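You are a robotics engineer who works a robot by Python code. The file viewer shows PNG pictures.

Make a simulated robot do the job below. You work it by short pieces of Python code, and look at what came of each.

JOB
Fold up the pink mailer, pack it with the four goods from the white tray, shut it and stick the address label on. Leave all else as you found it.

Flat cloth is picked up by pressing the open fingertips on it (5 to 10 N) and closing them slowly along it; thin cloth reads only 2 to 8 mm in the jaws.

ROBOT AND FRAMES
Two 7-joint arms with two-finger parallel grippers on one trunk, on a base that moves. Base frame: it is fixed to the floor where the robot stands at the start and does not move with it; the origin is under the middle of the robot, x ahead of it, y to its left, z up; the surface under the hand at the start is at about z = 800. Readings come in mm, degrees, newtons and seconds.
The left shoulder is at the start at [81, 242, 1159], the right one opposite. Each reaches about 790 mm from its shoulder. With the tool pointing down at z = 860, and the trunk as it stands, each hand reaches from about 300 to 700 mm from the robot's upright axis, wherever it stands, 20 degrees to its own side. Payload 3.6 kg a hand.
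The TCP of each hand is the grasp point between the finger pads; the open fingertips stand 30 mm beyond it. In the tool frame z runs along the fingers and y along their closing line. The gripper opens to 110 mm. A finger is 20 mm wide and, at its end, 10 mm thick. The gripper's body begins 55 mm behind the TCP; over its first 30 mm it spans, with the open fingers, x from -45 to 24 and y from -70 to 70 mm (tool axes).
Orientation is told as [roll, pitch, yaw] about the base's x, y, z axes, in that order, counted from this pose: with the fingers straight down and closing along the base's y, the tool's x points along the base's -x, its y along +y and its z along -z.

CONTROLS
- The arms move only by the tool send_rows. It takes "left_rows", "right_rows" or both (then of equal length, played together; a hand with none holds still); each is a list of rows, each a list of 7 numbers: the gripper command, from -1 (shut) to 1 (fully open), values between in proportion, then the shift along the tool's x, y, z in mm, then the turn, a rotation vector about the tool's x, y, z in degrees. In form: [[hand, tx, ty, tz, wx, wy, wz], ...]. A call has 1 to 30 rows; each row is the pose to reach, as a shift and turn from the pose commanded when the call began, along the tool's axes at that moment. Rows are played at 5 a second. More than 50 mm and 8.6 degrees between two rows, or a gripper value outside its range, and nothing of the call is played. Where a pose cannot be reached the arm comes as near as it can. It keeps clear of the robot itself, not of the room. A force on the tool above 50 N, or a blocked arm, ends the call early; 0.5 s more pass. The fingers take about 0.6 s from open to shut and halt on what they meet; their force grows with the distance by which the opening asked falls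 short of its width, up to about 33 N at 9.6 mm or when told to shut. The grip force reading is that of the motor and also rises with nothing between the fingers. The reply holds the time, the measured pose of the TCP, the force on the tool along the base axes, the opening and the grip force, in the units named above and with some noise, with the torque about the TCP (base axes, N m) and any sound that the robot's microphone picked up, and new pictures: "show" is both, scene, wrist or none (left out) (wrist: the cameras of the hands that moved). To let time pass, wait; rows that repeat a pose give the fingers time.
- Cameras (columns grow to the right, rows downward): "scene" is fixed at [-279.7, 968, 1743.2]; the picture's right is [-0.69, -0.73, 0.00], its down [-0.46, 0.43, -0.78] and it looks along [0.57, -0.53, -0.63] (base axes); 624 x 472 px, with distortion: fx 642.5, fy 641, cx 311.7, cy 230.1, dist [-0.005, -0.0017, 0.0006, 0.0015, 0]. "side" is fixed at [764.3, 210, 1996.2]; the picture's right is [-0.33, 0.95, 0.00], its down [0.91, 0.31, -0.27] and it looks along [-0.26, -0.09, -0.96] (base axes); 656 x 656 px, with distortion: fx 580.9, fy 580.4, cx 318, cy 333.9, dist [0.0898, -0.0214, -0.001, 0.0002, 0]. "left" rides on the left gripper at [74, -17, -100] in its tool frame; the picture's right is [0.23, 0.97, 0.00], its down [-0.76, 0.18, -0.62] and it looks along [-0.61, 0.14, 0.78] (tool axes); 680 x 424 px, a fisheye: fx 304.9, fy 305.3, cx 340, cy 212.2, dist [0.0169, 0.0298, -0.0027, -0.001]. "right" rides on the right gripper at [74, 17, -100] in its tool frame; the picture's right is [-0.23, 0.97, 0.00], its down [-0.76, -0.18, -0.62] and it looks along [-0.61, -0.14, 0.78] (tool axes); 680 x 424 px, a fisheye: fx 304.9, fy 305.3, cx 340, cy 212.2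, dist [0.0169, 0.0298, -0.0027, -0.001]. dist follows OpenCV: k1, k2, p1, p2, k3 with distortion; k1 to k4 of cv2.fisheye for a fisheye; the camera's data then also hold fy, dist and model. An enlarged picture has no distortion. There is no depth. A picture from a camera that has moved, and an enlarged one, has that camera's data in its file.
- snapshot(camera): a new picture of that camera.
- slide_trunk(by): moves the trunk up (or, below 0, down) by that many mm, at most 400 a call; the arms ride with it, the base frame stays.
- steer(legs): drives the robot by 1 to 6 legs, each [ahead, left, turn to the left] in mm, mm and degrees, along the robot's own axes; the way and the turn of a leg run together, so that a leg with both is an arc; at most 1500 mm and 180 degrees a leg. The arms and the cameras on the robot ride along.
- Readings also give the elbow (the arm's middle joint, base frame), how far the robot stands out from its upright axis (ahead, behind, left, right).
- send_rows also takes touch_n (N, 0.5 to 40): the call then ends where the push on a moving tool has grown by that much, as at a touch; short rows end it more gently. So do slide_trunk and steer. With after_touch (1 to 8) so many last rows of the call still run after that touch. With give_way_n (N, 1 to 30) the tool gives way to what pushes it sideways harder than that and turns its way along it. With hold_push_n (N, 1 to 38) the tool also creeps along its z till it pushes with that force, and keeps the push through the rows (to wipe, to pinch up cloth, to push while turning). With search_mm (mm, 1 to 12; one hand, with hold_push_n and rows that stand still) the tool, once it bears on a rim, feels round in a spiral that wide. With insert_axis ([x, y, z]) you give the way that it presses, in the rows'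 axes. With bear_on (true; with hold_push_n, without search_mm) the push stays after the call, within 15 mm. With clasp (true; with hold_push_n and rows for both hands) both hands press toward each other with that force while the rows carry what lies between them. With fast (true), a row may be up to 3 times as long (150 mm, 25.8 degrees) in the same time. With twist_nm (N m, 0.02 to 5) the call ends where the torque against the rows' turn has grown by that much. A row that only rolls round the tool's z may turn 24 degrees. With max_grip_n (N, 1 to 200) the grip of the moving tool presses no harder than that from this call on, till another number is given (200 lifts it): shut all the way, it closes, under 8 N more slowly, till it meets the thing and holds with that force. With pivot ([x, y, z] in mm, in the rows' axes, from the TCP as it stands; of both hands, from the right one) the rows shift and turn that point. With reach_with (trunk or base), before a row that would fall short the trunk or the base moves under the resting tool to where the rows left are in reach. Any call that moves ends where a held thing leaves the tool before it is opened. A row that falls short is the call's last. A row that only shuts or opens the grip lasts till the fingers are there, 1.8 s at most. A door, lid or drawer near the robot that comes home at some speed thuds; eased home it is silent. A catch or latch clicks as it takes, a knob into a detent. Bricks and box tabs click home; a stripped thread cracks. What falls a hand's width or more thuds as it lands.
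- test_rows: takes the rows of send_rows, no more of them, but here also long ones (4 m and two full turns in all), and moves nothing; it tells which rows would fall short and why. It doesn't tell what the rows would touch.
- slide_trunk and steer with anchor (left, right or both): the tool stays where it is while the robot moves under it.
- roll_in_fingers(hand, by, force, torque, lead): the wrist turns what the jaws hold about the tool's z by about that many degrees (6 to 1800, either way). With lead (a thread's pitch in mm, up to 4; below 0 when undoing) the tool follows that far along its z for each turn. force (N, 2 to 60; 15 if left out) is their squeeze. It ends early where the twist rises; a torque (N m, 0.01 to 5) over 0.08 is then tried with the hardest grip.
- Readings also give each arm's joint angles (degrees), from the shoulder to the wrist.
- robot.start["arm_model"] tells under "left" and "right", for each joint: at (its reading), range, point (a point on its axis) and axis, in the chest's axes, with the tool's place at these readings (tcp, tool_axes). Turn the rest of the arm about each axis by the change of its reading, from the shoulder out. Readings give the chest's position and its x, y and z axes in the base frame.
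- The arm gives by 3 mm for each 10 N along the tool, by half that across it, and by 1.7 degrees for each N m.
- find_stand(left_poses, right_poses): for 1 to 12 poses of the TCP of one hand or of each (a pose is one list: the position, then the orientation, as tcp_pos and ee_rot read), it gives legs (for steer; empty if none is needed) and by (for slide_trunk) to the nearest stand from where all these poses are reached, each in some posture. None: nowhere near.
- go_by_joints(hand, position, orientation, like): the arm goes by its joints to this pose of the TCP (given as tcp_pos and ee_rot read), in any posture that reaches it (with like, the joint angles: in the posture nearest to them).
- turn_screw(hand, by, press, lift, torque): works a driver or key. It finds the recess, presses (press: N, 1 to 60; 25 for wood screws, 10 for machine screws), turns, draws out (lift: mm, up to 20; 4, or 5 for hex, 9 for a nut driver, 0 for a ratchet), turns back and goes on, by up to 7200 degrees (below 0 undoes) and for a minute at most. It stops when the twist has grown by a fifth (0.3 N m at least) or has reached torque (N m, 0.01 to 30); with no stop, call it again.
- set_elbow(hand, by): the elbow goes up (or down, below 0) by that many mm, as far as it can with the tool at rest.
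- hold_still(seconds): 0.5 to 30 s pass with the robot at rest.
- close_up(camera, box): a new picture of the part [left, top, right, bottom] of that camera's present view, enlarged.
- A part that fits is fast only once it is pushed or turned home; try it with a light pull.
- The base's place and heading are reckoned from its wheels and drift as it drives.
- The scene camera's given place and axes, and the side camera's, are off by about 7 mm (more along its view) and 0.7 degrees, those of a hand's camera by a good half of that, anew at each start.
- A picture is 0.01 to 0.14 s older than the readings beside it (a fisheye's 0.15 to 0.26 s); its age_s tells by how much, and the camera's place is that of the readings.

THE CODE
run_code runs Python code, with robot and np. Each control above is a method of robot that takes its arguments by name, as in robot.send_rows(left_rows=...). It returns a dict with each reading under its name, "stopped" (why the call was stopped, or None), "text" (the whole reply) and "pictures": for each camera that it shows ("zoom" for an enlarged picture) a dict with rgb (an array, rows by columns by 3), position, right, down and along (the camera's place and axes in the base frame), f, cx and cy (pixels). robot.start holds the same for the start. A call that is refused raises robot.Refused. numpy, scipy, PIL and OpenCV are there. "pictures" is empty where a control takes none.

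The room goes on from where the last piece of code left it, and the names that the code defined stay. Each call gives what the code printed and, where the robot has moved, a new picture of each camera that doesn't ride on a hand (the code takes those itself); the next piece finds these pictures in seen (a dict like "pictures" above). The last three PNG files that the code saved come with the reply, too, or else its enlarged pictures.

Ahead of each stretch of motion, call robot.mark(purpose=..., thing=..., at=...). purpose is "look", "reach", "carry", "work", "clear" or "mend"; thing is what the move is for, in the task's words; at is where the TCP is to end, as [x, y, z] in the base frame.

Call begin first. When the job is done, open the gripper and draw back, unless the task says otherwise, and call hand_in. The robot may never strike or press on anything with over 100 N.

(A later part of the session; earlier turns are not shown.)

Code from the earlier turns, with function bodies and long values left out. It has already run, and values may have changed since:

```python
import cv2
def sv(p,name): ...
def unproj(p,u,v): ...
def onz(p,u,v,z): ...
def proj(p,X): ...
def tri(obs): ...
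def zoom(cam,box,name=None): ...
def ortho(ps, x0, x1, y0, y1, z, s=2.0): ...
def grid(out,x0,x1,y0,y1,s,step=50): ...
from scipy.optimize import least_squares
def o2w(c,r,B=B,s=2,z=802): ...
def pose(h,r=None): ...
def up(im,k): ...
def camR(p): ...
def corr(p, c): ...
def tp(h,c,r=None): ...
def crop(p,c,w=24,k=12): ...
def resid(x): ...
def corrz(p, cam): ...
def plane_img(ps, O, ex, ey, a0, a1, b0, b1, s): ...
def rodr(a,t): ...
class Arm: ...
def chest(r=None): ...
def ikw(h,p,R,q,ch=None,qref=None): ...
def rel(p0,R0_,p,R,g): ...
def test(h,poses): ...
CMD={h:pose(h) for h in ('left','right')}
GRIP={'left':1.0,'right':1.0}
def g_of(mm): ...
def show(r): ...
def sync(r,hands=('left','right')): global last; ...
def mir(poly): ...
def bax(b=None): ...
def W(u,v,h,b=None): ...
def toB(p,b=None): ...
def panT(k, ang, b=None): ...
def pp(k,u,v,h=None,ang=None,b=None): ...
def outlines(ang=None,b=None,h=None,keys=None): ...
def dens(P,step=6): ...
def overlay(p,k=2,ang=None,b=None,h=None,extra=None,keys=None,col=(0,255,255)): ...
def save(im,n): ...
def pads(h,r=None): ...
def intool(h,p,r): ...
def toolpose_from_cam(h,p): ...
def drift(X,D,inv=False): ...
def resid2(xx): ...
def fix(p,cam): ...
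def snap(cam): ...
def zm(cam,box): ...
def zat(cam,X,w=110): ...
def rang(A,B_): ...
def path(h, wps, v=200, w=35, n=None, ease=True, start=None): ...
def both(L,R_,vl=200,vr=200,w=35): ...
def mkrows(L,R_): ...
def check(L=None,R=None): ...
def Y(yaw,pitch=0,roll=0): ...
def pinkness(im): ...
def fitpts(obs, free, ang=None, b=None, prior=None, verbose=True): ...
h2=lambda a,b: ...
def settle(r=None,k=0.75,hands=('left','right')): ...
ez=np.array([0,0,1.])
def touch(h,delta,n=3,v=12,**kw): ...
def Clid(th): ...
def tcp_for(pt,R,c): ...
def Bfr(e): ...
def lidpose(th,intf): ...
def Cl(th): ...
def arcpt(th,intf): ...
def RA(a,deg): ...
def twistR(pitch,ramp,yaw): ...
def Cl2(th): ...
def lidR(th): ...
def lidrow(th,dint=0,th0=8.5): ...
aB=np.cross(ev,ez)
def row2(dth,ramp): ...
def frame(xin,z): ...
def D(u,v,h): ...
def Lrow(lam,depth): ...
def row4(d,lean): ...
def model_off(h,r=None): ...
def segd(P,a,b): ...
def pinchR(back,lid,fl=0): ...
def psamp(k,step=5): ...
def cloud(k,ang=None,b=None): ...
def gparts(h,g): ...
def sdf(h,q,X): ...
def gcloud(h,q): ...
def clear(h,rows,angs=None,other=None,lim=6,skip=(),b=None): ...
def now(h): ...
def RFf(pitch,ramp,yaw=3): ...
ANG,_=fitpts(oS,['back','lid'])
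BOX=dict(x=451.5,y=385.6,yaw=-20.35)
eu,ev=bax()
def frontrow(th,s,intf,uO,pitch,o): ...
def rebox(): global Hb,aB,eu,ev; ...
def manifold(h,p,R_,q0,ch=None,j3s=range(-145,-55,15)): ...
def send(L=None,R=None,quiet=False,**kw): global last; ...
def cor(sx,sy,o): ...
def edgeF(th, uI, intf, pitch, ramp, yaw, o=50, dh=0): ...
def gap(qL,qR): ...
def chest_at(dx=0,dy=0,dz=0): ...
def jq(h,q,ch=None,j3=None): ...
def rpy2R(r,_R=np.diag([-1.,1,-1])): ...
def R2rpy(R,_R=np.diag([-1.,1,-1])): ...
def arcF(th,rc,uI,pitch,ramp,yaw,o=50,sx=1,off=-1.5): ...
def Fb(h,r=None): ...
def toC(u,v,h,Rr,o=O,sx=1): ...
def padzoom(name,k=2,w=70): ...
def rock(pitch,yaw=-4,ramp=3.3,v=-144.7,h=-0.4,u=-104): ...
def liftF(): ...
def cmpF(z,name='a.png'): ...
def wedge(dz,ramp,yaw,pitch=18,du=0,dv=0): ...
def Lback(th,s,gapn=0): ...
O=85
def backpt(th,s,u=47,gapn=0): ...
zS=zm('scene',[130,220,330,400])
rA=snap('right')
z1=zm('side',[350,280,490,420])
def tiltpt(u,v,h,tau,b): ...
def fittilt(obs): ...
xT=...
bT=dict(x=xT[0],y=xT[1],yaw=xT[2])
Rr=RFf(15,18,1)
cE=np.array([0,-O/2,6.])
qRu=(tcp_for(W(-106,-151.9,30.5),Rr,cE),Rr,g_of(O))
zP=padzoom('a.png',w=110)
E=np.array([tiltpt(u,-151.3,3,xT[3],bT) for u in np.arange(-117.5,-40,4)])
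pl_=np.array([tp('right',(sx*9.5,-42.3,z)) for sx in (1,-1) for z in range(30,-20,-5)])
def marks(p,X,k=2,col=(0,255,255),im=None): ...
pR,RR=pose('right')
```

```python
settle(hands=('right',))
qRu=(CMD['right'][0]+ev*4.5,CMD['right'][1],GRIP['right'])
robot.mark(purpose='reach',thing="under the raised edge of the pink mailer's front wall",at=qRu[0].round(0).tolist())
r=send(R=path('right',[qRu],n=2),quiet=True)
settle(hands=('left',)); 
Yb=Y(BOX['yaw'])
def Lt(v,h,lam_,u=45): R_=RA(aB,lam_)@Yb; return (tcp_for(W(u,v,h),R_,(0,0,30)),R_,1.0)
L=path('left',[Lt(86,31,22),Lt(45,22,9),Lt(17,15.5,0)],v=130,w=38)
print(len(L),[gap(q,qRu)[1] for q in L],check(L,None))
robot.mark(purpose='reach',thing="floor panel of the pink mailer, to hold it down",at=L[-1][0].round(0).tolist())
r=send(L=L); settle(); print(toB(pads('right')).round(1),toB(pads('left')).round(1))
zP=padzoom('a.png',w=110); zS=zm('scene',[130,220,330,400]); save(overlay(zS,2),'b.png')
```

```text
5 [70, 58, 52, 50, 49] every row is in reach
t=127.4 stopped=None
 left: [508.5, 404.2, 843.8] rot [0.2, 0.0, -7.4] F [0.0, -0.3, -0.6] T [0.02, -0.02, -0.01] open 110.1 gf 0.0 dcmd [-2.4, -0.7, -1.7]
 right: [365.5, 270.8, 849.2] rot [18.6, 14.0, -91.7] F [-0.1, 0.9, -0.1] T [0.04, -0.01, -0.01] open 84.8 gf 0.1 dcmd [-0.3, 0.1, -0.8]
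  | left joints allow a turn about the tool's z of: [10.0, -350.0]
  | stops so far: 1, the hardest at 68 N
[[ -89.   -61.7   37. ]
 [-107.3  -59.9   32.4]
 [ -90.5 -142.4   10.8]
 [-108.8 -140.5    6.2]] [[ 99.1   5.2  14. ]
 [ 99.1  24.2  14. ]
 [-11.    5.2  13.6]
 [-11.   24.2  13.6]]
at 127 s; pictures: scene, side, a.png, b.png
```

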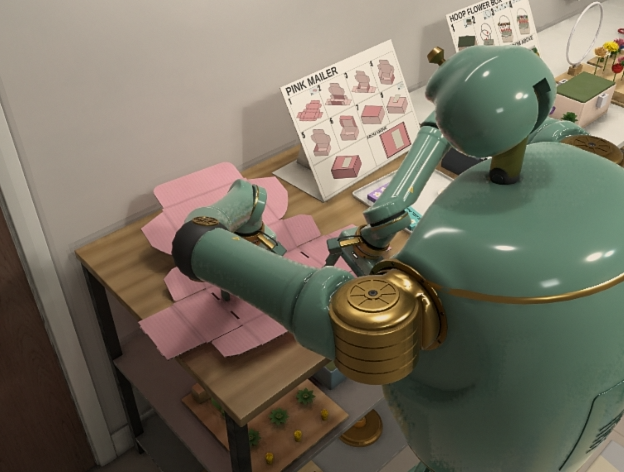

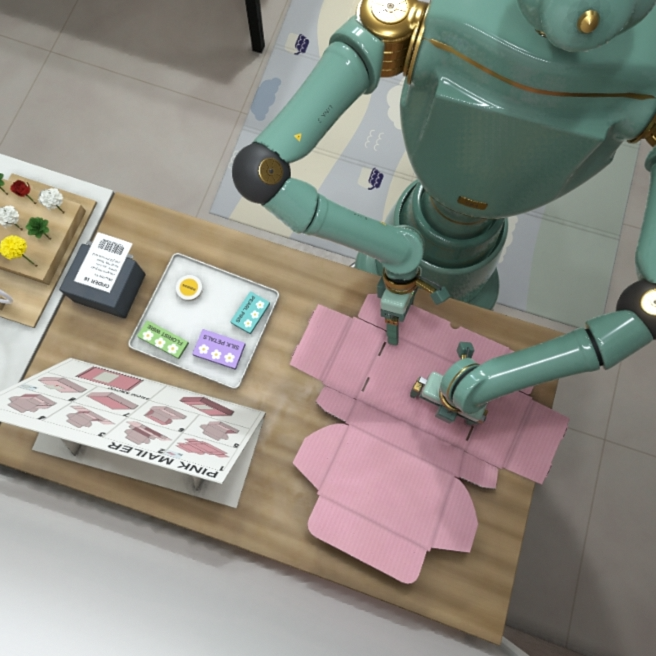

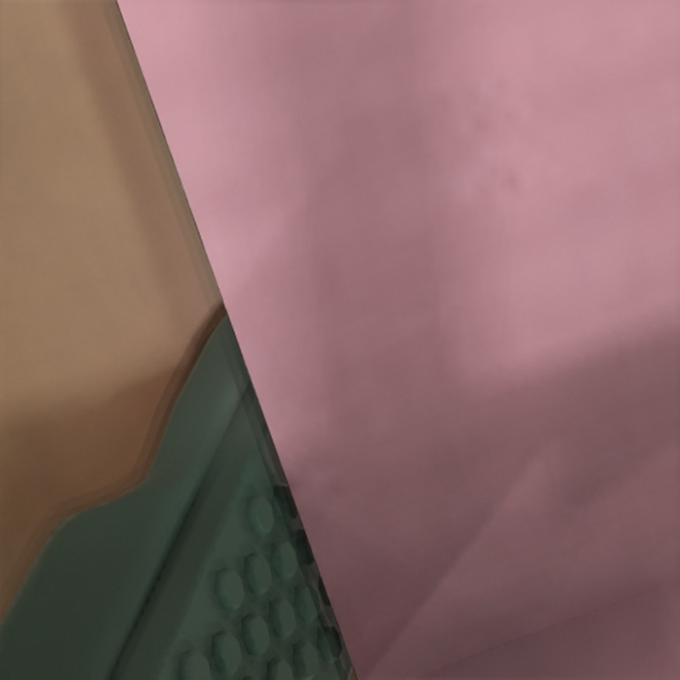

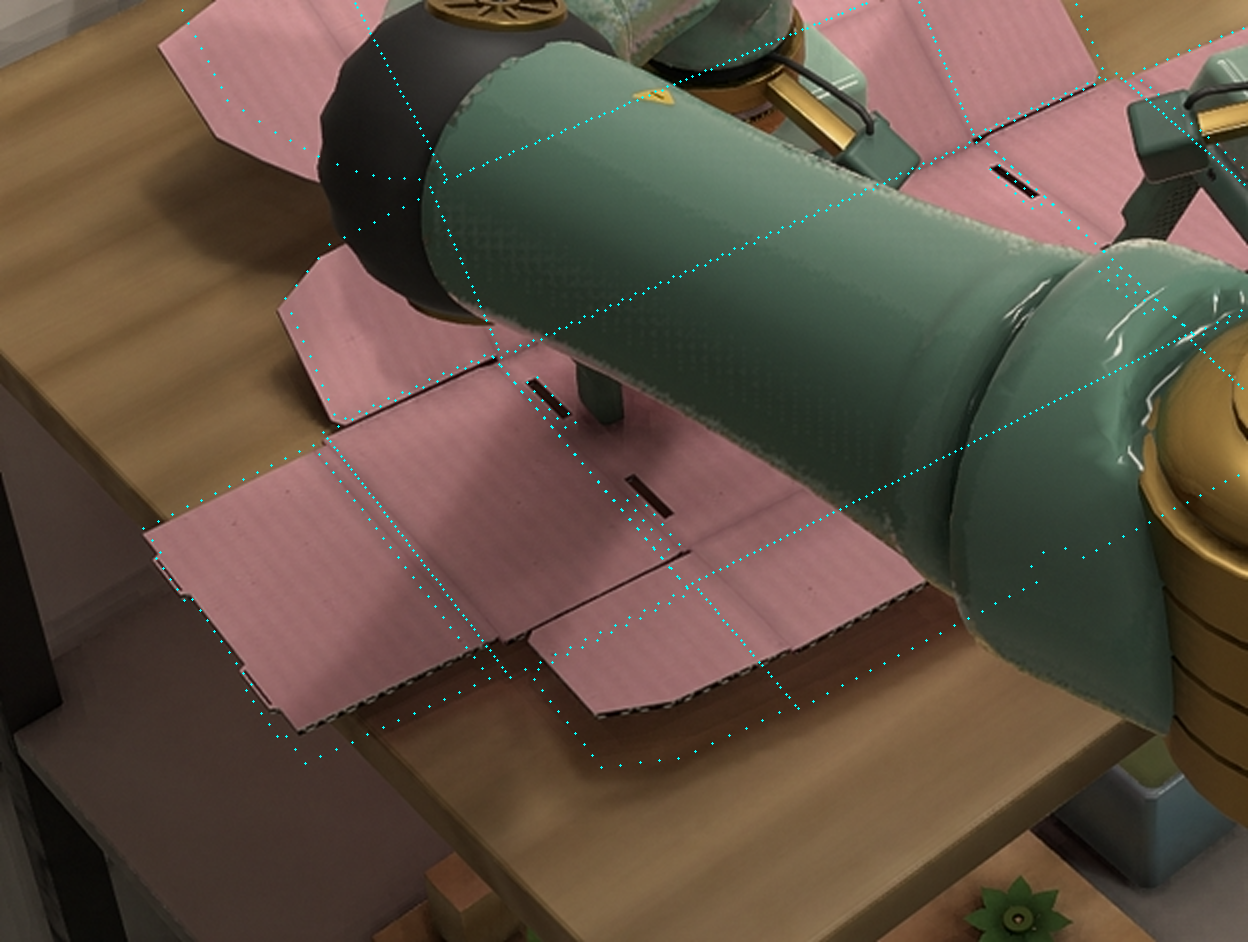

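```python
pL0,RL0=CMD['left']
robot.mark(purpose='work',thing="hold the floor panel of the pink mailer down",at=W(45,15,33).round(0).tolist())
r=send(L=[(pL0-ev*d,RL0,1.0) for d in (0,0.5,1,1.5,2,2.5,3,3)],hold_push_n=22,bear_on=True)
print(toB(pads('right')).round(1),toB(pads('left')).round(1),'F',Fb('right'),Fb('left'))
zP=padzoom('a.png',w=110); zS=zm('scene',[130,220,330,400]); save(overlay(zS,2,ang={**ANG,'front':20}),'b.png')
```

```text
t=129.2 stopped=None
 left: [510.4, 404.4, 833.0] rot [0.1, -0.5, -6.9] F [0.7, -4.0, 20.7] T [-0.09, 0.1, 0.05] open 110.1 gf 0.1 dcmd [-0.1, -0.0, 6.2]
 right: [363.5, 271.1, 849.0] rot [18.6, 14.1, -91.6] F [-2.3, 0.2, -2.5] T [-0.01, -0.02, -0.01] open 85.1 gf 1.8 dcmd [-2.1, 0.3, -0.4]
  | left joints allow a turn about the tool's z of: [10.0, -350.0]
  | stops so far: 1, the hardest at 68 N
[[ -88.9  -63.6   36.9]
 [-107.2  -61.8   32.3]
 [ -90.4 -144.6   10.6]
 [-108.7 -142.7    5.9]] [[ 99.4   6.8   3. ]
 [ 99.6  25.8   3.2]
 [-10.6   7.8   2.8]
 [-10.5  26.8   3. ]] F [-0.1 -2.3 -2.5] [-3.9  1.2 20.7]
at 129 s; pictures: scene, side, a.png, b.png
```

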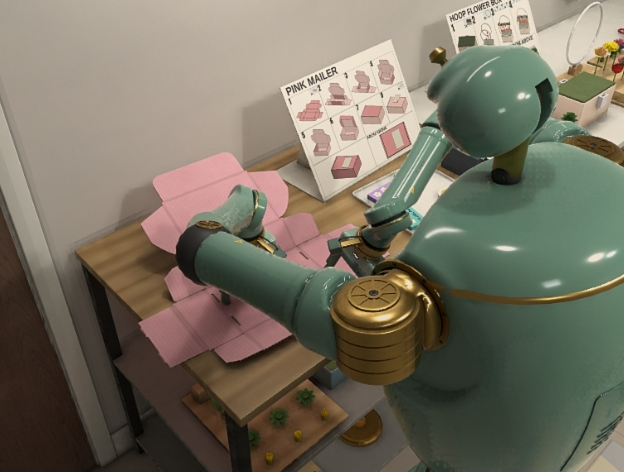

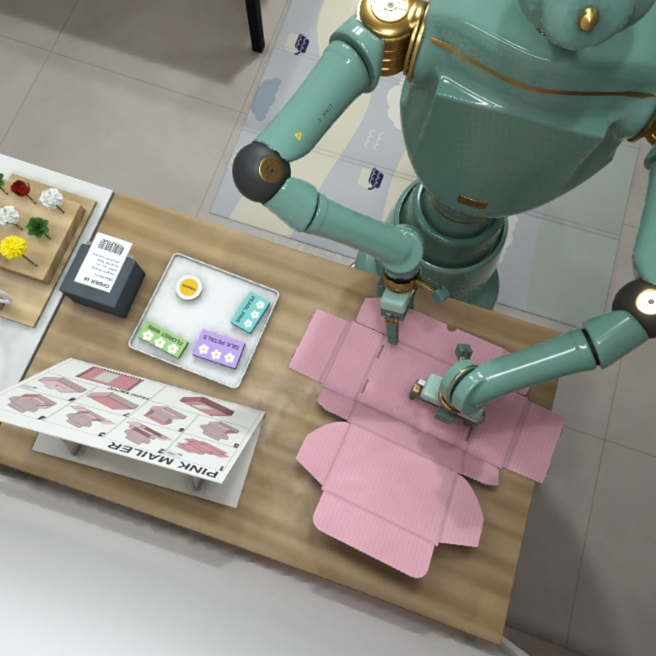

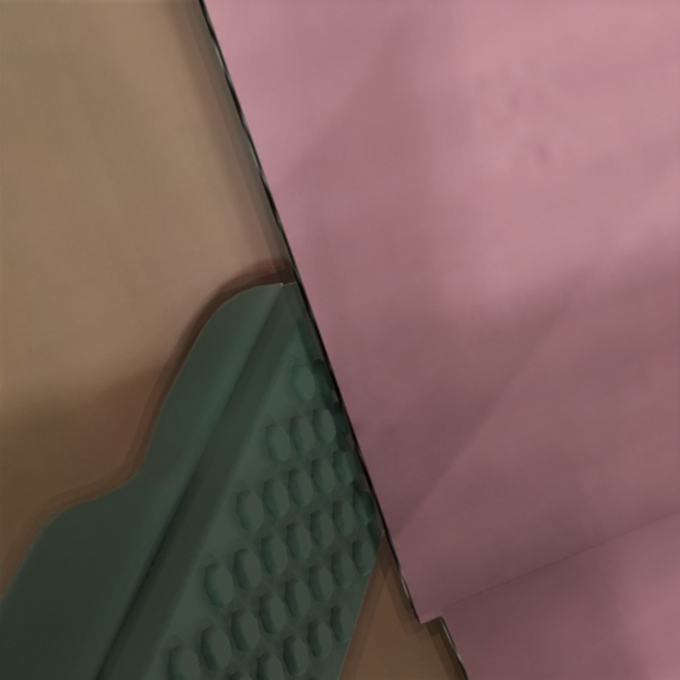

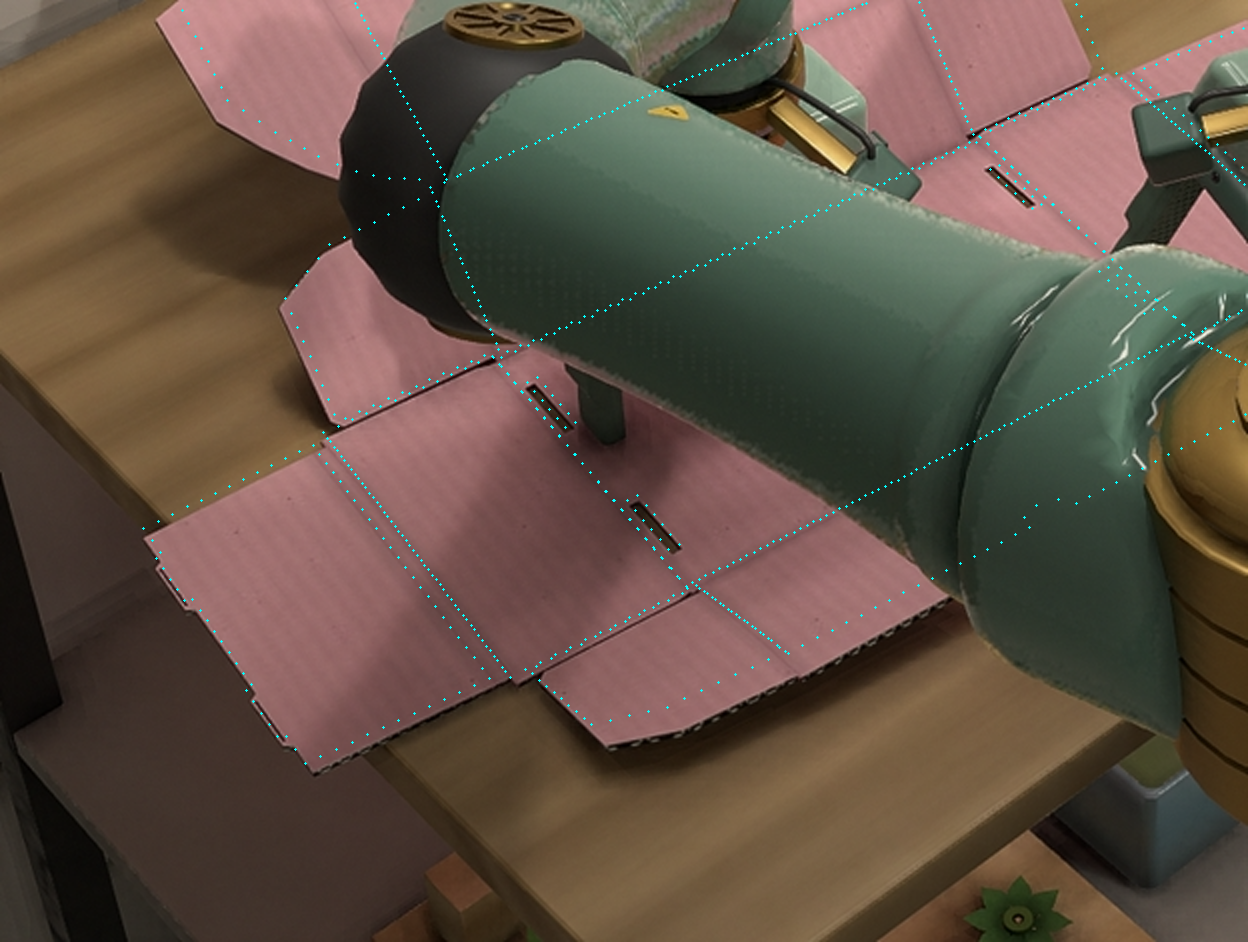

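```python
z1=zm('side',[280,280,480,480]); save(up(z1['rgb'],2),'a.png')
rA=snap('right'); save(up(rA['rgb'],2),'b.png')
```

```text
at 129 s; pictures: a.png, b.png
```

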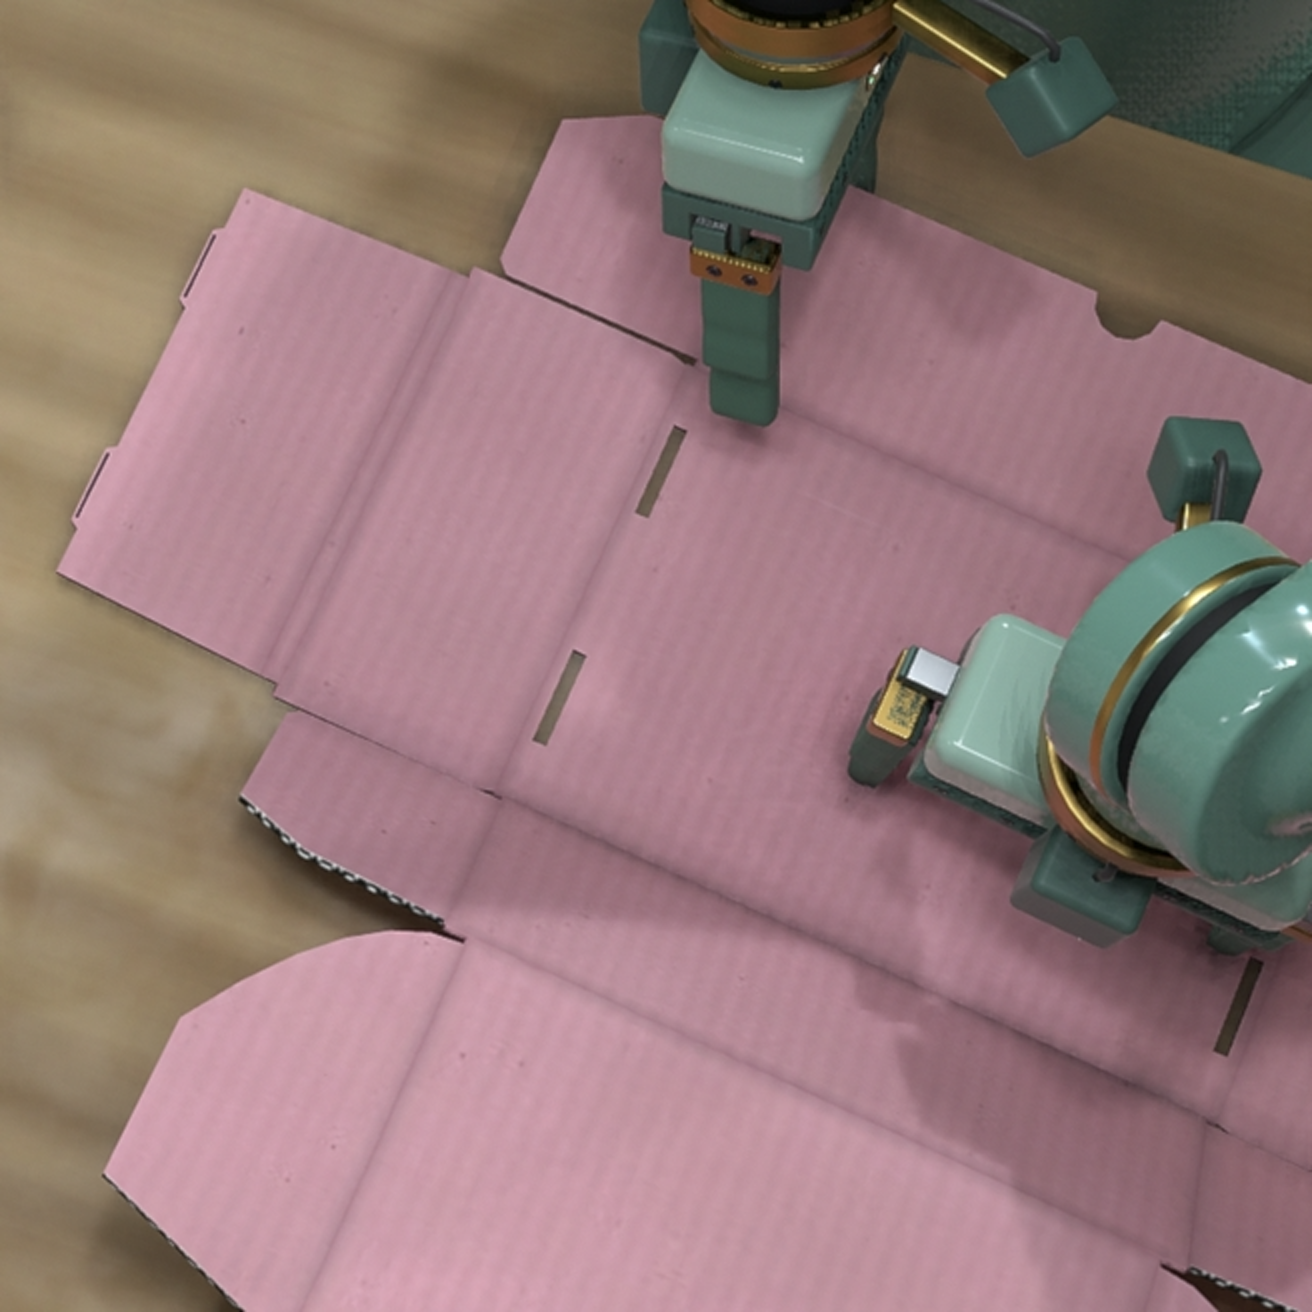

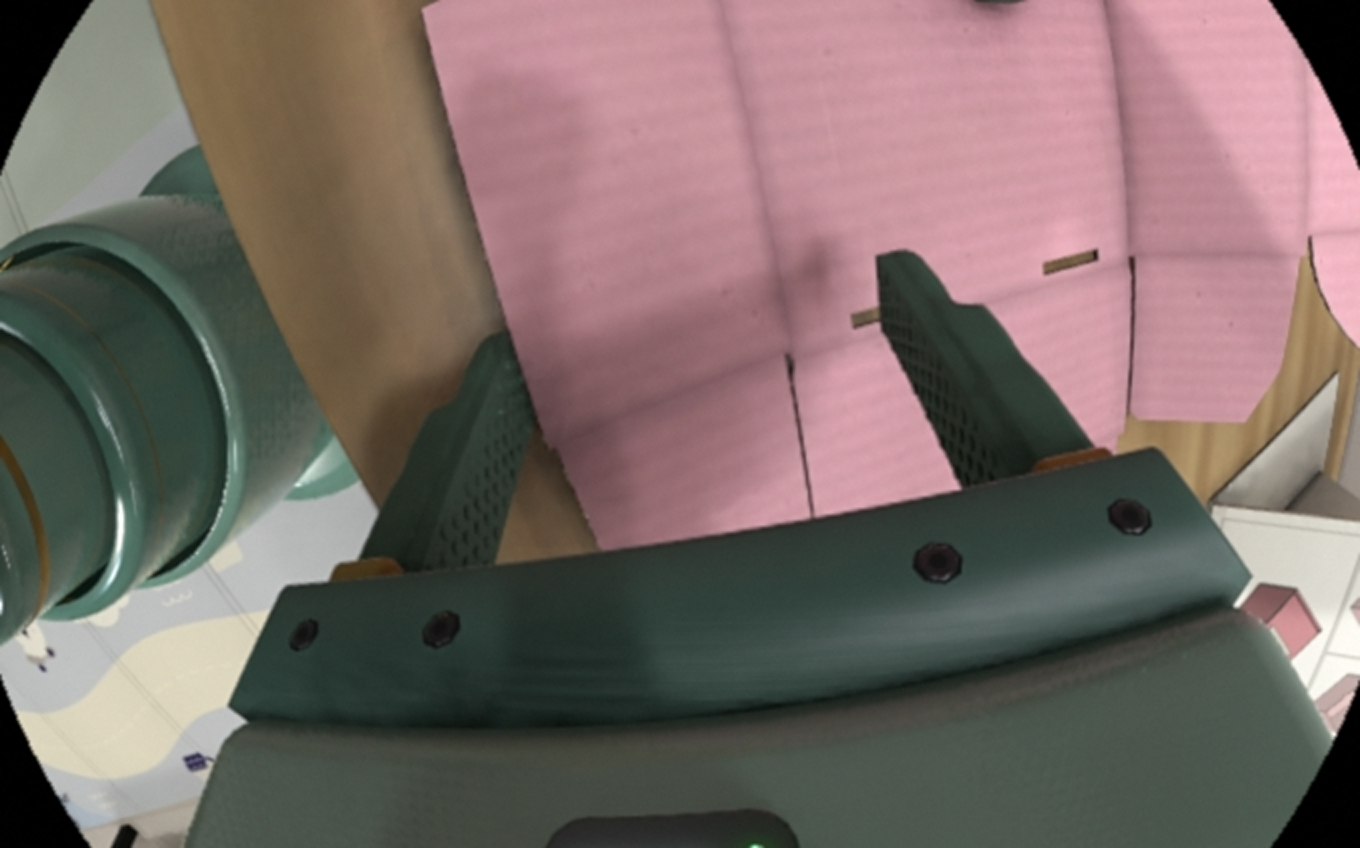

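```python
obsF=[(z1,h2(661,472),'base',(-113.9,-40.3,2)),(z1,h2(560,698),'base',(-113.9,40.3,2)),(z1,h2(1239,1006),'base',(113.9,40.3,2)),(z1,h2(245,188),'inR',(-275.3,-70.4,3)),(z1,h2(58,572),'inR',(-275.3,70.4,3)),(z1,h2(241,796),'ebR',(-189.5,133.2,3)),(z1,h2(180,1017),'flR',(-175.5,217,3)),(z1,h2(104,1173),'flR',(-175.5,271,3)),
 (z1,h2(1097,292),'front',(-11,-151.3,3)),(z1,h2(563,119),'efR',(-189.5,-133.2,3)),(zS,h2(797,675),'front',(117.5,-151.3,3)),(rA,h2(548,447),'front',(-117.5,-151.3,3)),(rA,h2(423,8),'front',(-11,-151.3,3)),(rA,h2(1070,263),'base',(-113.9,40.3,2))]
a_,b_=fitpts(obsF,['x','y','yaw','back','lid','front']); BOX.update(b_); ANG.update(a_); rebox()
pR,RR=pose('right'); print(np.array([(pp('front',u,-151.3,0)-pR)@RR for u in (-115,-110,-105,-100,-95)]).round(1))
print(toB(pads('right')).round(1)); print(toB(CMD['right'][0]+CMD['right'][1]@cor(-1,-1,O)))
```

```text
{'x': 489.9, 'y': 362.5, 'yaw': -6.4, 'back': 43.8, 'lid': -17.7, 'front': 12.0} res mm [0.5 0.3 0.6 0.3 0.5 0.4 0.9 0.4 0.3 0.6 1.  0.8 0.9 1.2]
[[-15.1 -43.2  17.8]
 [-10.3 -43.2  19.1]
 [ -5.4 -43.2  20.4]
 [ -0.6 -43.2  21.7]
 [  4.2 -43.2  23. ]]
[[ -88.   -66.8   36.9]
 [-106.3  -65.2   32.3]
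 [ -88.1 -147.7   10.6]
 [-106.5 -146.2    5.9]]
[-106.53653419 -144.00931524    6.36508731]
at 129 s; pictures: none, as the robot has not moved
```

```python
def frow(th,intf,pitch=15,ramp=18,yaw=1,s=10.4,uO=-106.5):
    R_=RFf(pitch,ramp,yaw); t=np.radians(th); al=np.radians(max(0,90-ramp-th))
    rad=-ev*np.cos(t)+ez*np.sin(t); nrm=ev*np.sin(t)+ez*np.cos(t)
    P=W(uO,-76.3,1.5)+rad*(75-s*np.cos(al)-intf)+nrm*(-1.5-s*np.sin(al))
    return (tcp_for(P,R_,cor(-1,-1,O)),R_,g_of(O))
print(toB(frow(12,2.9)[0]),toB(CMD['right'][0]))
pL0,RL0=CMD['left']
robot.mark(purpose='work',thing="fold up the pink mailer's front wall",at=frow(40,4)[0].round(0).tolist())
r=send(L=[(pL0-ev*d,RL0,1.0) for d in (0.7,1.5)],hold_push_n=27,bear_on=True)
rows=[frow(12.5,4.3),frow(14.5,5.3),frow(18,5.8),frow(23,6),frow(29,5.5),frow(35,5),frow(40,4.5)]
r=send(R=rows); print(toB(pads('right')).round(1),'F',Fb('right'),Fb('left'))
rA=snap('right'); save(overlay(rA,2,ang={**ANG,'front':40}),'a.png')
```

```text
[-104.55260664 -113.2463754    48.16338716] [-105.00759672 -113.31866681   49.40282016]
t=129.9 stopped=None
 left: [510.3, 404.4, 833.0] rot [0.0, -0.8, -6.9] F [1.6, -5.1, 28.0] T [-0.08, 0.1, -0.11] open 110.1 gf 0.0 dcmd [-0.1, 0.0, 8.4]
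 right: [363.5, 271.1, 849.1] rot [18.6, 14.1, -91.6] F [-2.6, -0.3, -3.1] T [-0.03, -0.05, 0.03] open 85.1 gf 1.6 dcmd [-2.1, 0.3, -0.3]
  | left joints allow a turn about the tool's z of: [10.0, -350.0]
  | stops so far: 1, the hardest at 68 N
t=131.6 stopped=None
 left: [510.7, 404.5, 833.0] rot [0.0, -0.7, -6.6] F [2.9, -3.6, 25.8] T [-0.11, 0.07, 0.16] open 110.1 gf 0.1 dcmd [0.3, 0.1, 8.4]
 right: [378.1, 268.1, 877.7] rot [18.4, 14.3, -90.6] F [-4.8, -0.6, -1.4] T [0.01, 0.08, 0.02] open 85.5 gf 1.8 dcmd [-3.4, -1.4, -1.1]
  | right joints allow a turn about the tool's z of: [210.0, -210.0]
  | stops so far: 1, the hardest at 68 N
[[ -88.4  -52.1   65.5]
 [-106.7  -50.2   60.8]
 [ -89.9 -133.5   39.4]
 [-108.3 -131.6   34.7]] F [-1.1 -4.7 -1.4] [-3.3  3.3 25.8]
at 132 s; pictures: scene, side, a.png
```

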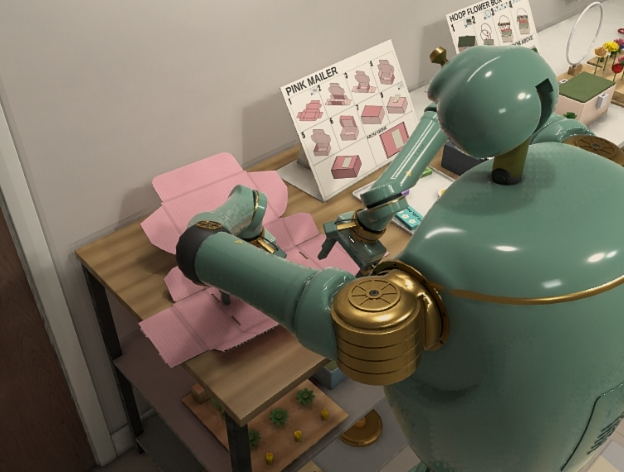

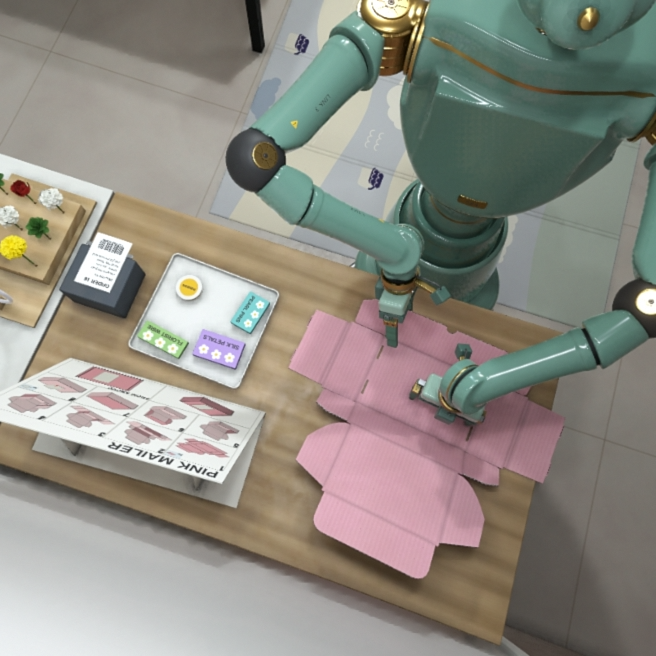

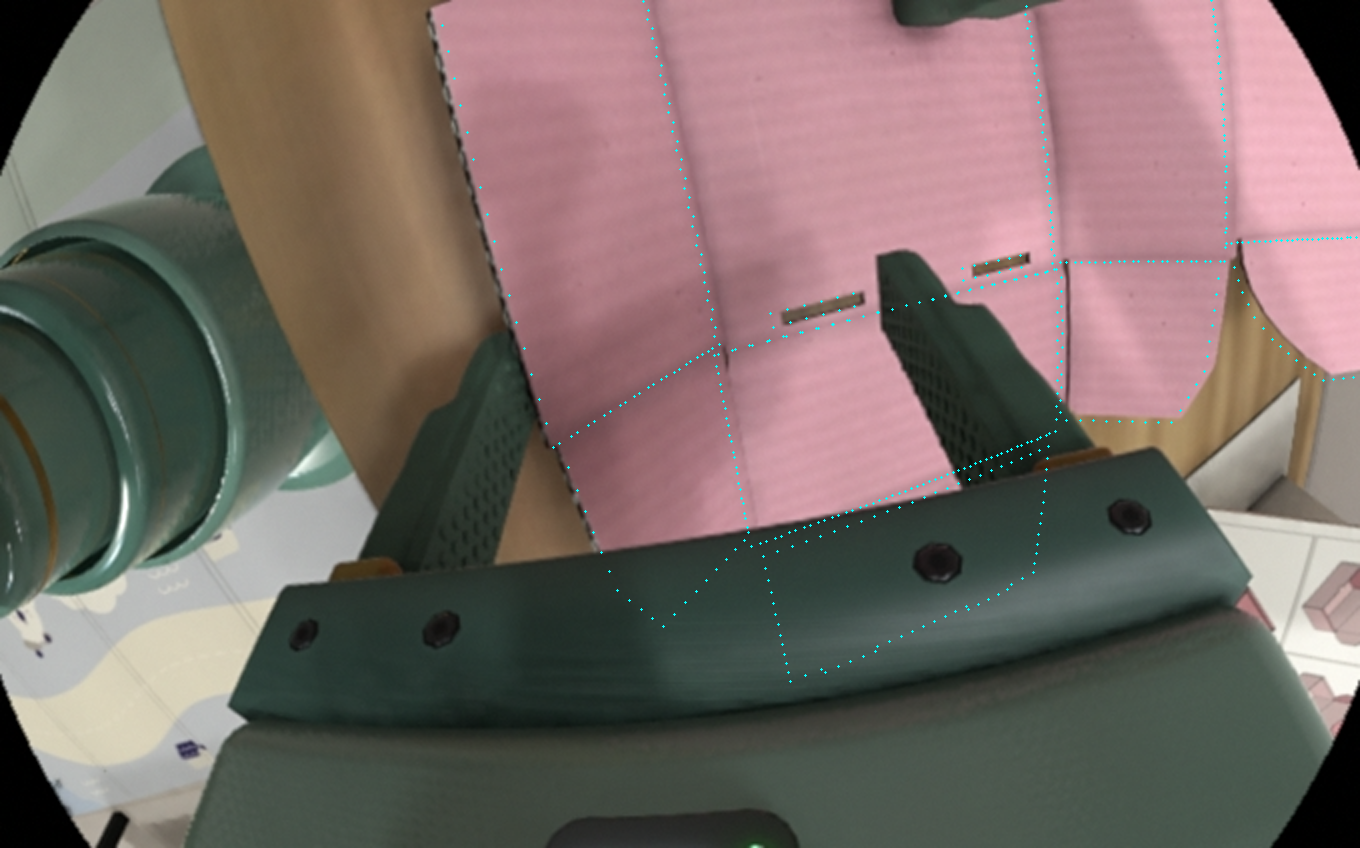

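```python
rows=[frow(46,4.2,15),frow(55,3.5,16),frow(65,3,18),frow(76,3,20),frow(88,3,22,17),frow(100,3,24,16),frow(112,3,25,15),frow(123,3,25,14),frow(130,3,25,14),frow(130,3,25,14)]
clear('right',rows,skip=('front','efR'),other=now('left'),lim=3); print([gap(now('left')[0],q)[1] for q in rows],check(None,rows))
robot.mark(purpose='work',thing="fold up the pink mailer's front wall",at=rows[-1][0].round(0).tolist())
r=send(R=rows)
def momF():
    P=toB(pads('right'))[3]; F=Fb('right'); dv,dh=P[1]+76.3,P[2]-1.5
    print('corner',P.round(1),'angle',round(np.degrees(np.arctan2(dh,-dv))+1.4,1),'F',F,'M',round((-F[1]*dh+F[2]*dv)/1000,3),'L',Fb('left'))
momF()
rA=snap('right'); save(overlay(rA,2,ang={**ANG,'front':130}),'a.png')
```

```text
[57, 63, 63, 58, 55, 57, 58, 58, 58, 58] every row is in reach
t=133.8 stopped=None
 left: [510.7, 404.6, 833.0] rot [0.0, -0.7, -6.6] F [3.0, -4.8, 25.7] T [-0.07, 0.06, 0.16] open 110.1 gf 0.1 dcmd [0.3, 0.2, 8.4]
 right: [470.0, 251.2, 894.0] rot [15.0, 24.4, -88.9] F [-2.6, 0.8, 1.8] T [0.05, 0.18, -0.01] open 84.9 gf 1.0 dcmd [-3.6, -2.5, 3.8]
  | right joints allow a turn about the tool's z of: [240.0, -150.0]
  | stops so far: 1, the hardest at 68 N
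corner [-109.4  -41.4   53.7] angle 125.2 F [ 0.5 -2.7  1.8] M 0.204 L [-4.4  3.5 25.7]
at 134 s; pictures: scene, side, a.png
```

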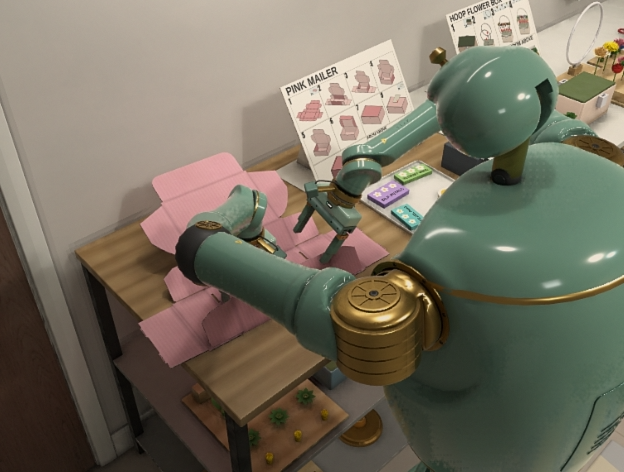

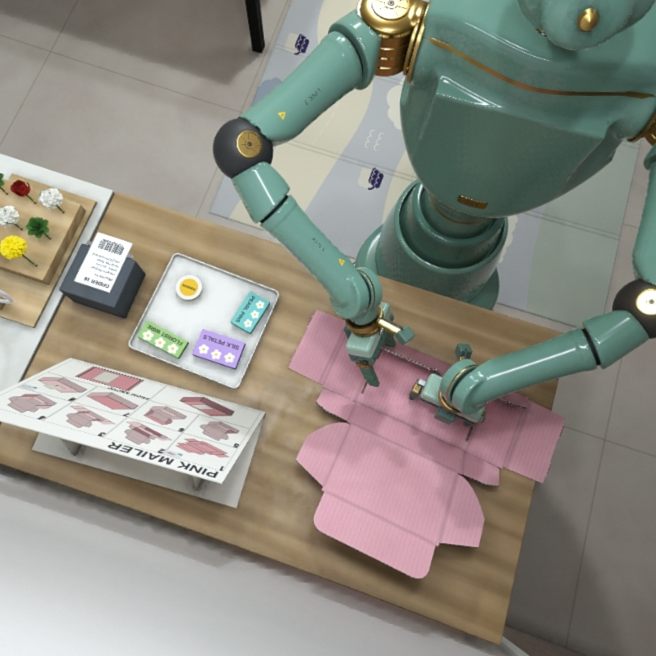

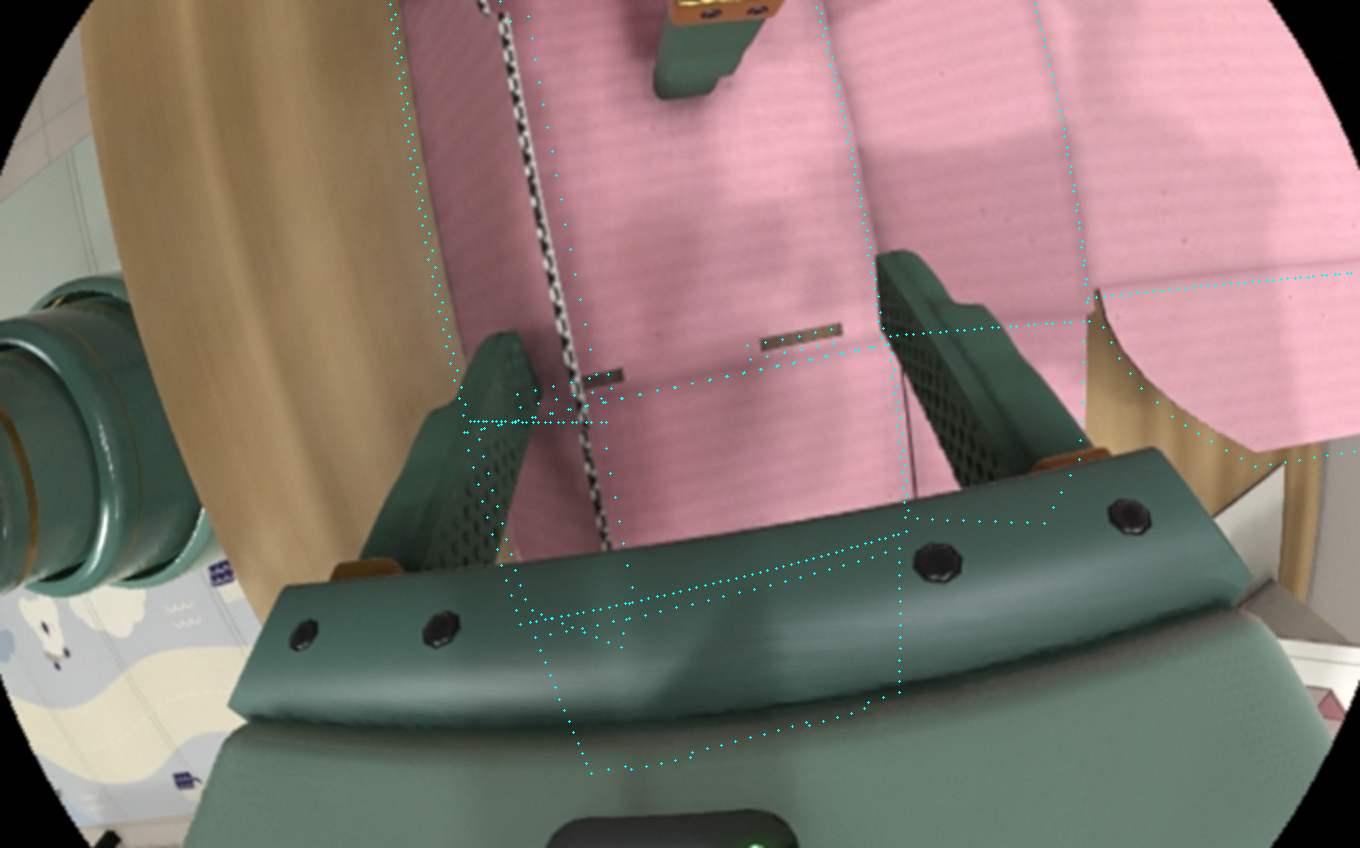

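```python
for ths in ([138,146],[153,158],[164,169]):
    rows=[frow(t,3,25,13,uO=-104) for t in ths]
    r=send(R=rows,quiet=True); print(r['clock'],r['stopped']); momF()
    if np.linalg.norm(Fb('right'))>11 or r['stopped']: break
rA=snap('right'); save(overlay(rA,2,ang={**ANG,'front':150}),'a.png')
zS=zm('scene',[130,220,330,400]); save(overlay(zS,2,ang={**ANG,'front':150}),'b.png')
```

```text
134.5 None
corner [-106.4  -30.4   41.6] angle 140.2 F [-1.8 -3.5  7.5] M 0.484 L [-3.2  4.8 26.4]
135.5 None
corner [-106.4  -25.6   35.7] angle 147.4 F [ 0.  -6.  15.8] M 1.005 L [-4.   4.8 27.8]
at 137 s; pictures: scene, side, a.png, b.png
```

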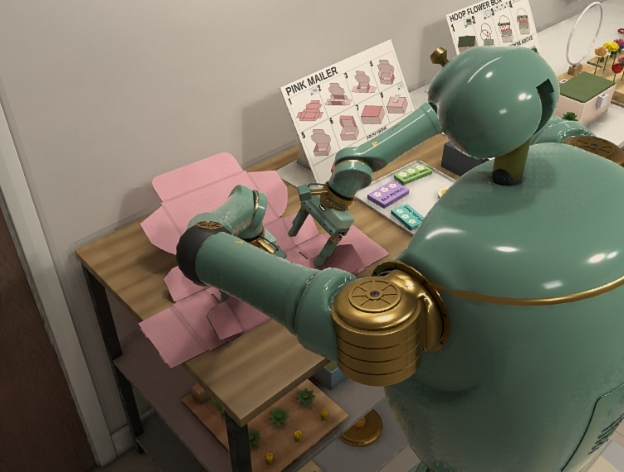

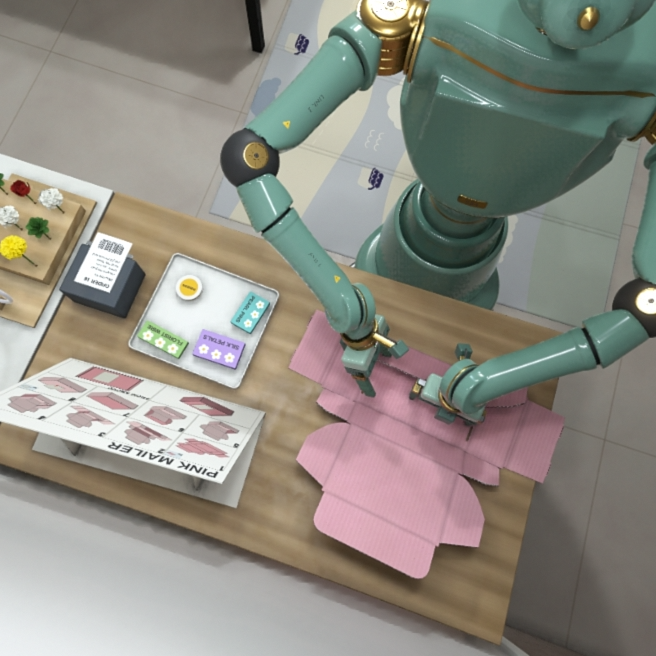

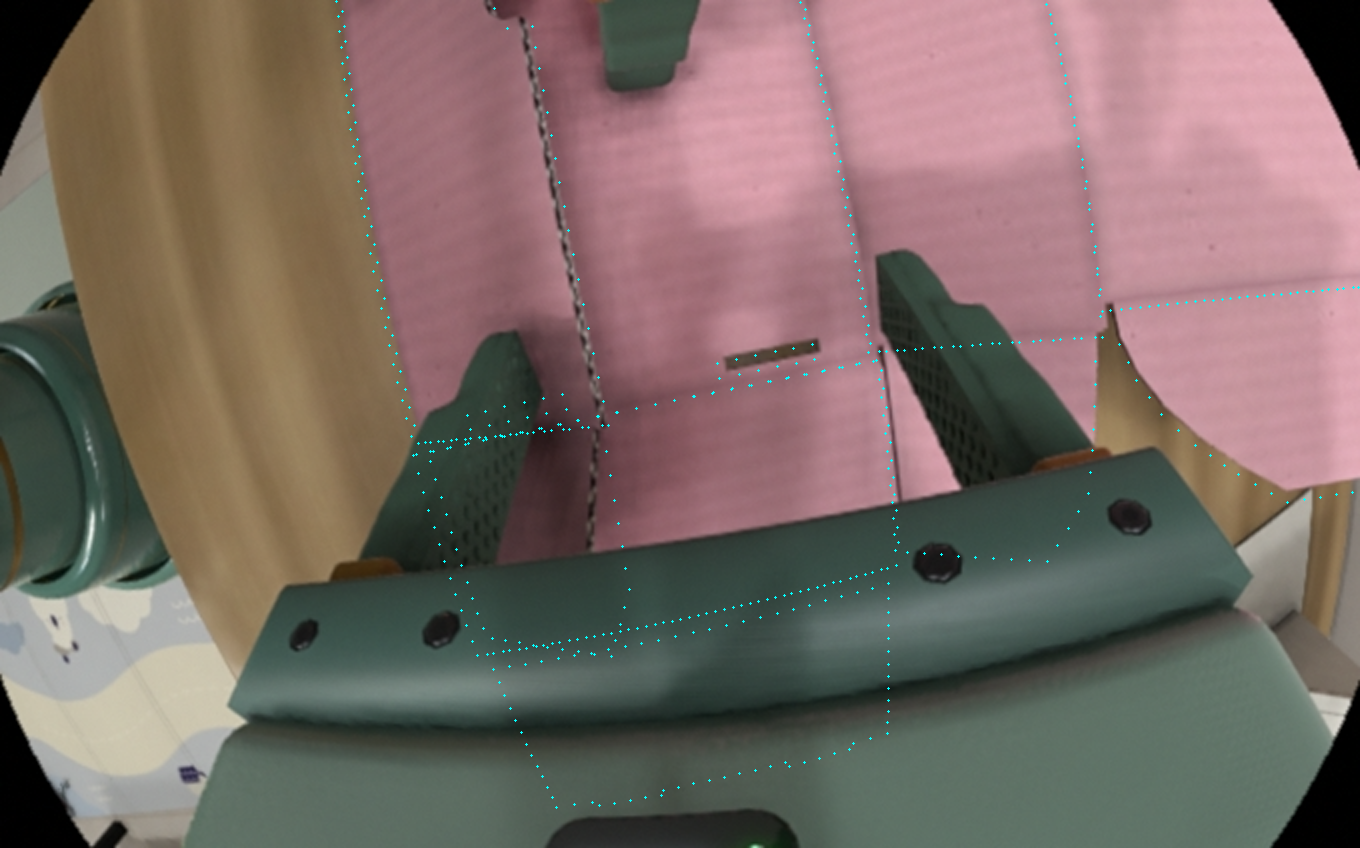

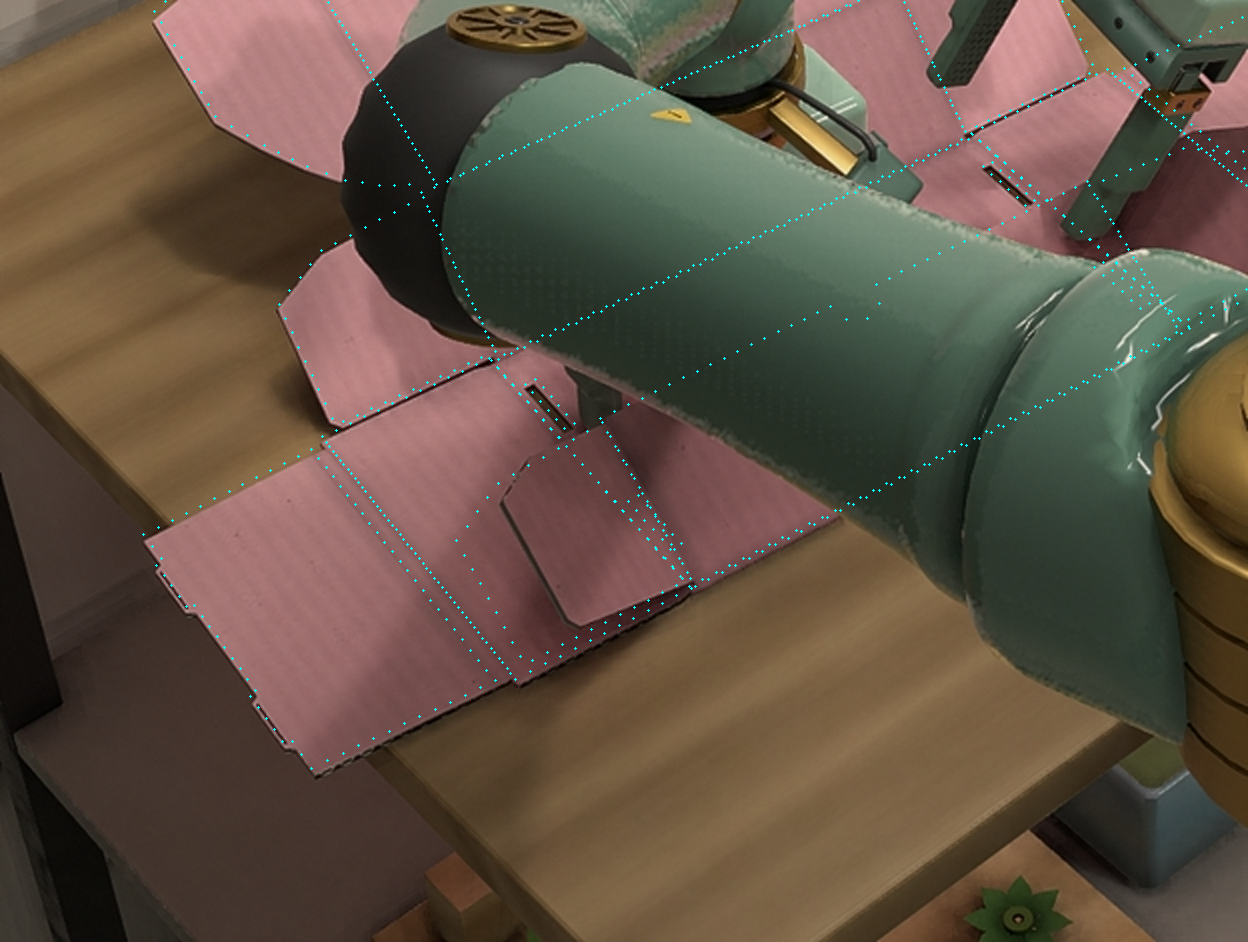

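```python
r=robot.hold_still(seconds=4); last=r; momF(); print(r['right_mean force'] if 'right_mean force' in r else [k for k in r])
rows=[frow(t,3,25,13,uO=-104) for t in (150,138,124,110,98,93,93,93)]
robot.mark(purpose='clear',thing="the pink mailer's front wall",at=rows[-1][0].round(0).tolist())
r=send(R=rows); momF()
rA=snap('right'); save(overlay(rA,2,ang={**ANG,'front':90}),'a.png')
```

```text
corner [-106.7  -24.8   32. ] angle 150.7 F [-1.9 -2.9 10.6] M 0.634 L [-4.5  4.2 27.1]
[-3.95, -0.87, 11.11]
t=143.3 stopped=None
 left: [510.7, 404.7, 833.0] rot [0.0, -0.6, -6.6] F [-1.6, -5.3, 27.9] T [-0.13, 0.17, 0.08] open 110.1 gf 0.1 dcmd [0.3, 0.3, 8.4]
 right: [438.2, 260.5, 904.3] rot [14.2, 24.6, -89.1] F [-1.1, -0.3, 0.8] T [-0.02, 0.03, 0.01] open 84.8 gf 0.3 dcmd [0.1, 0.3, 1.2]
  | left_mean force: [-1.3, -5.97, 28.3]
  | right_mean force: [-0.36, -0.22, 0.01]
  | right joints allow a turn about the tool's z of: [240.0, -170.0]
  | stops so far: 1, the hardest at 68 N
corner [-103.7  -74.5   64.4] angle 93.1 F [-0.4 -1.1  0.8] M 0.071 L [-5.4 -1.  27.9]
at 143 s; pictures: scene, side, a.png
```

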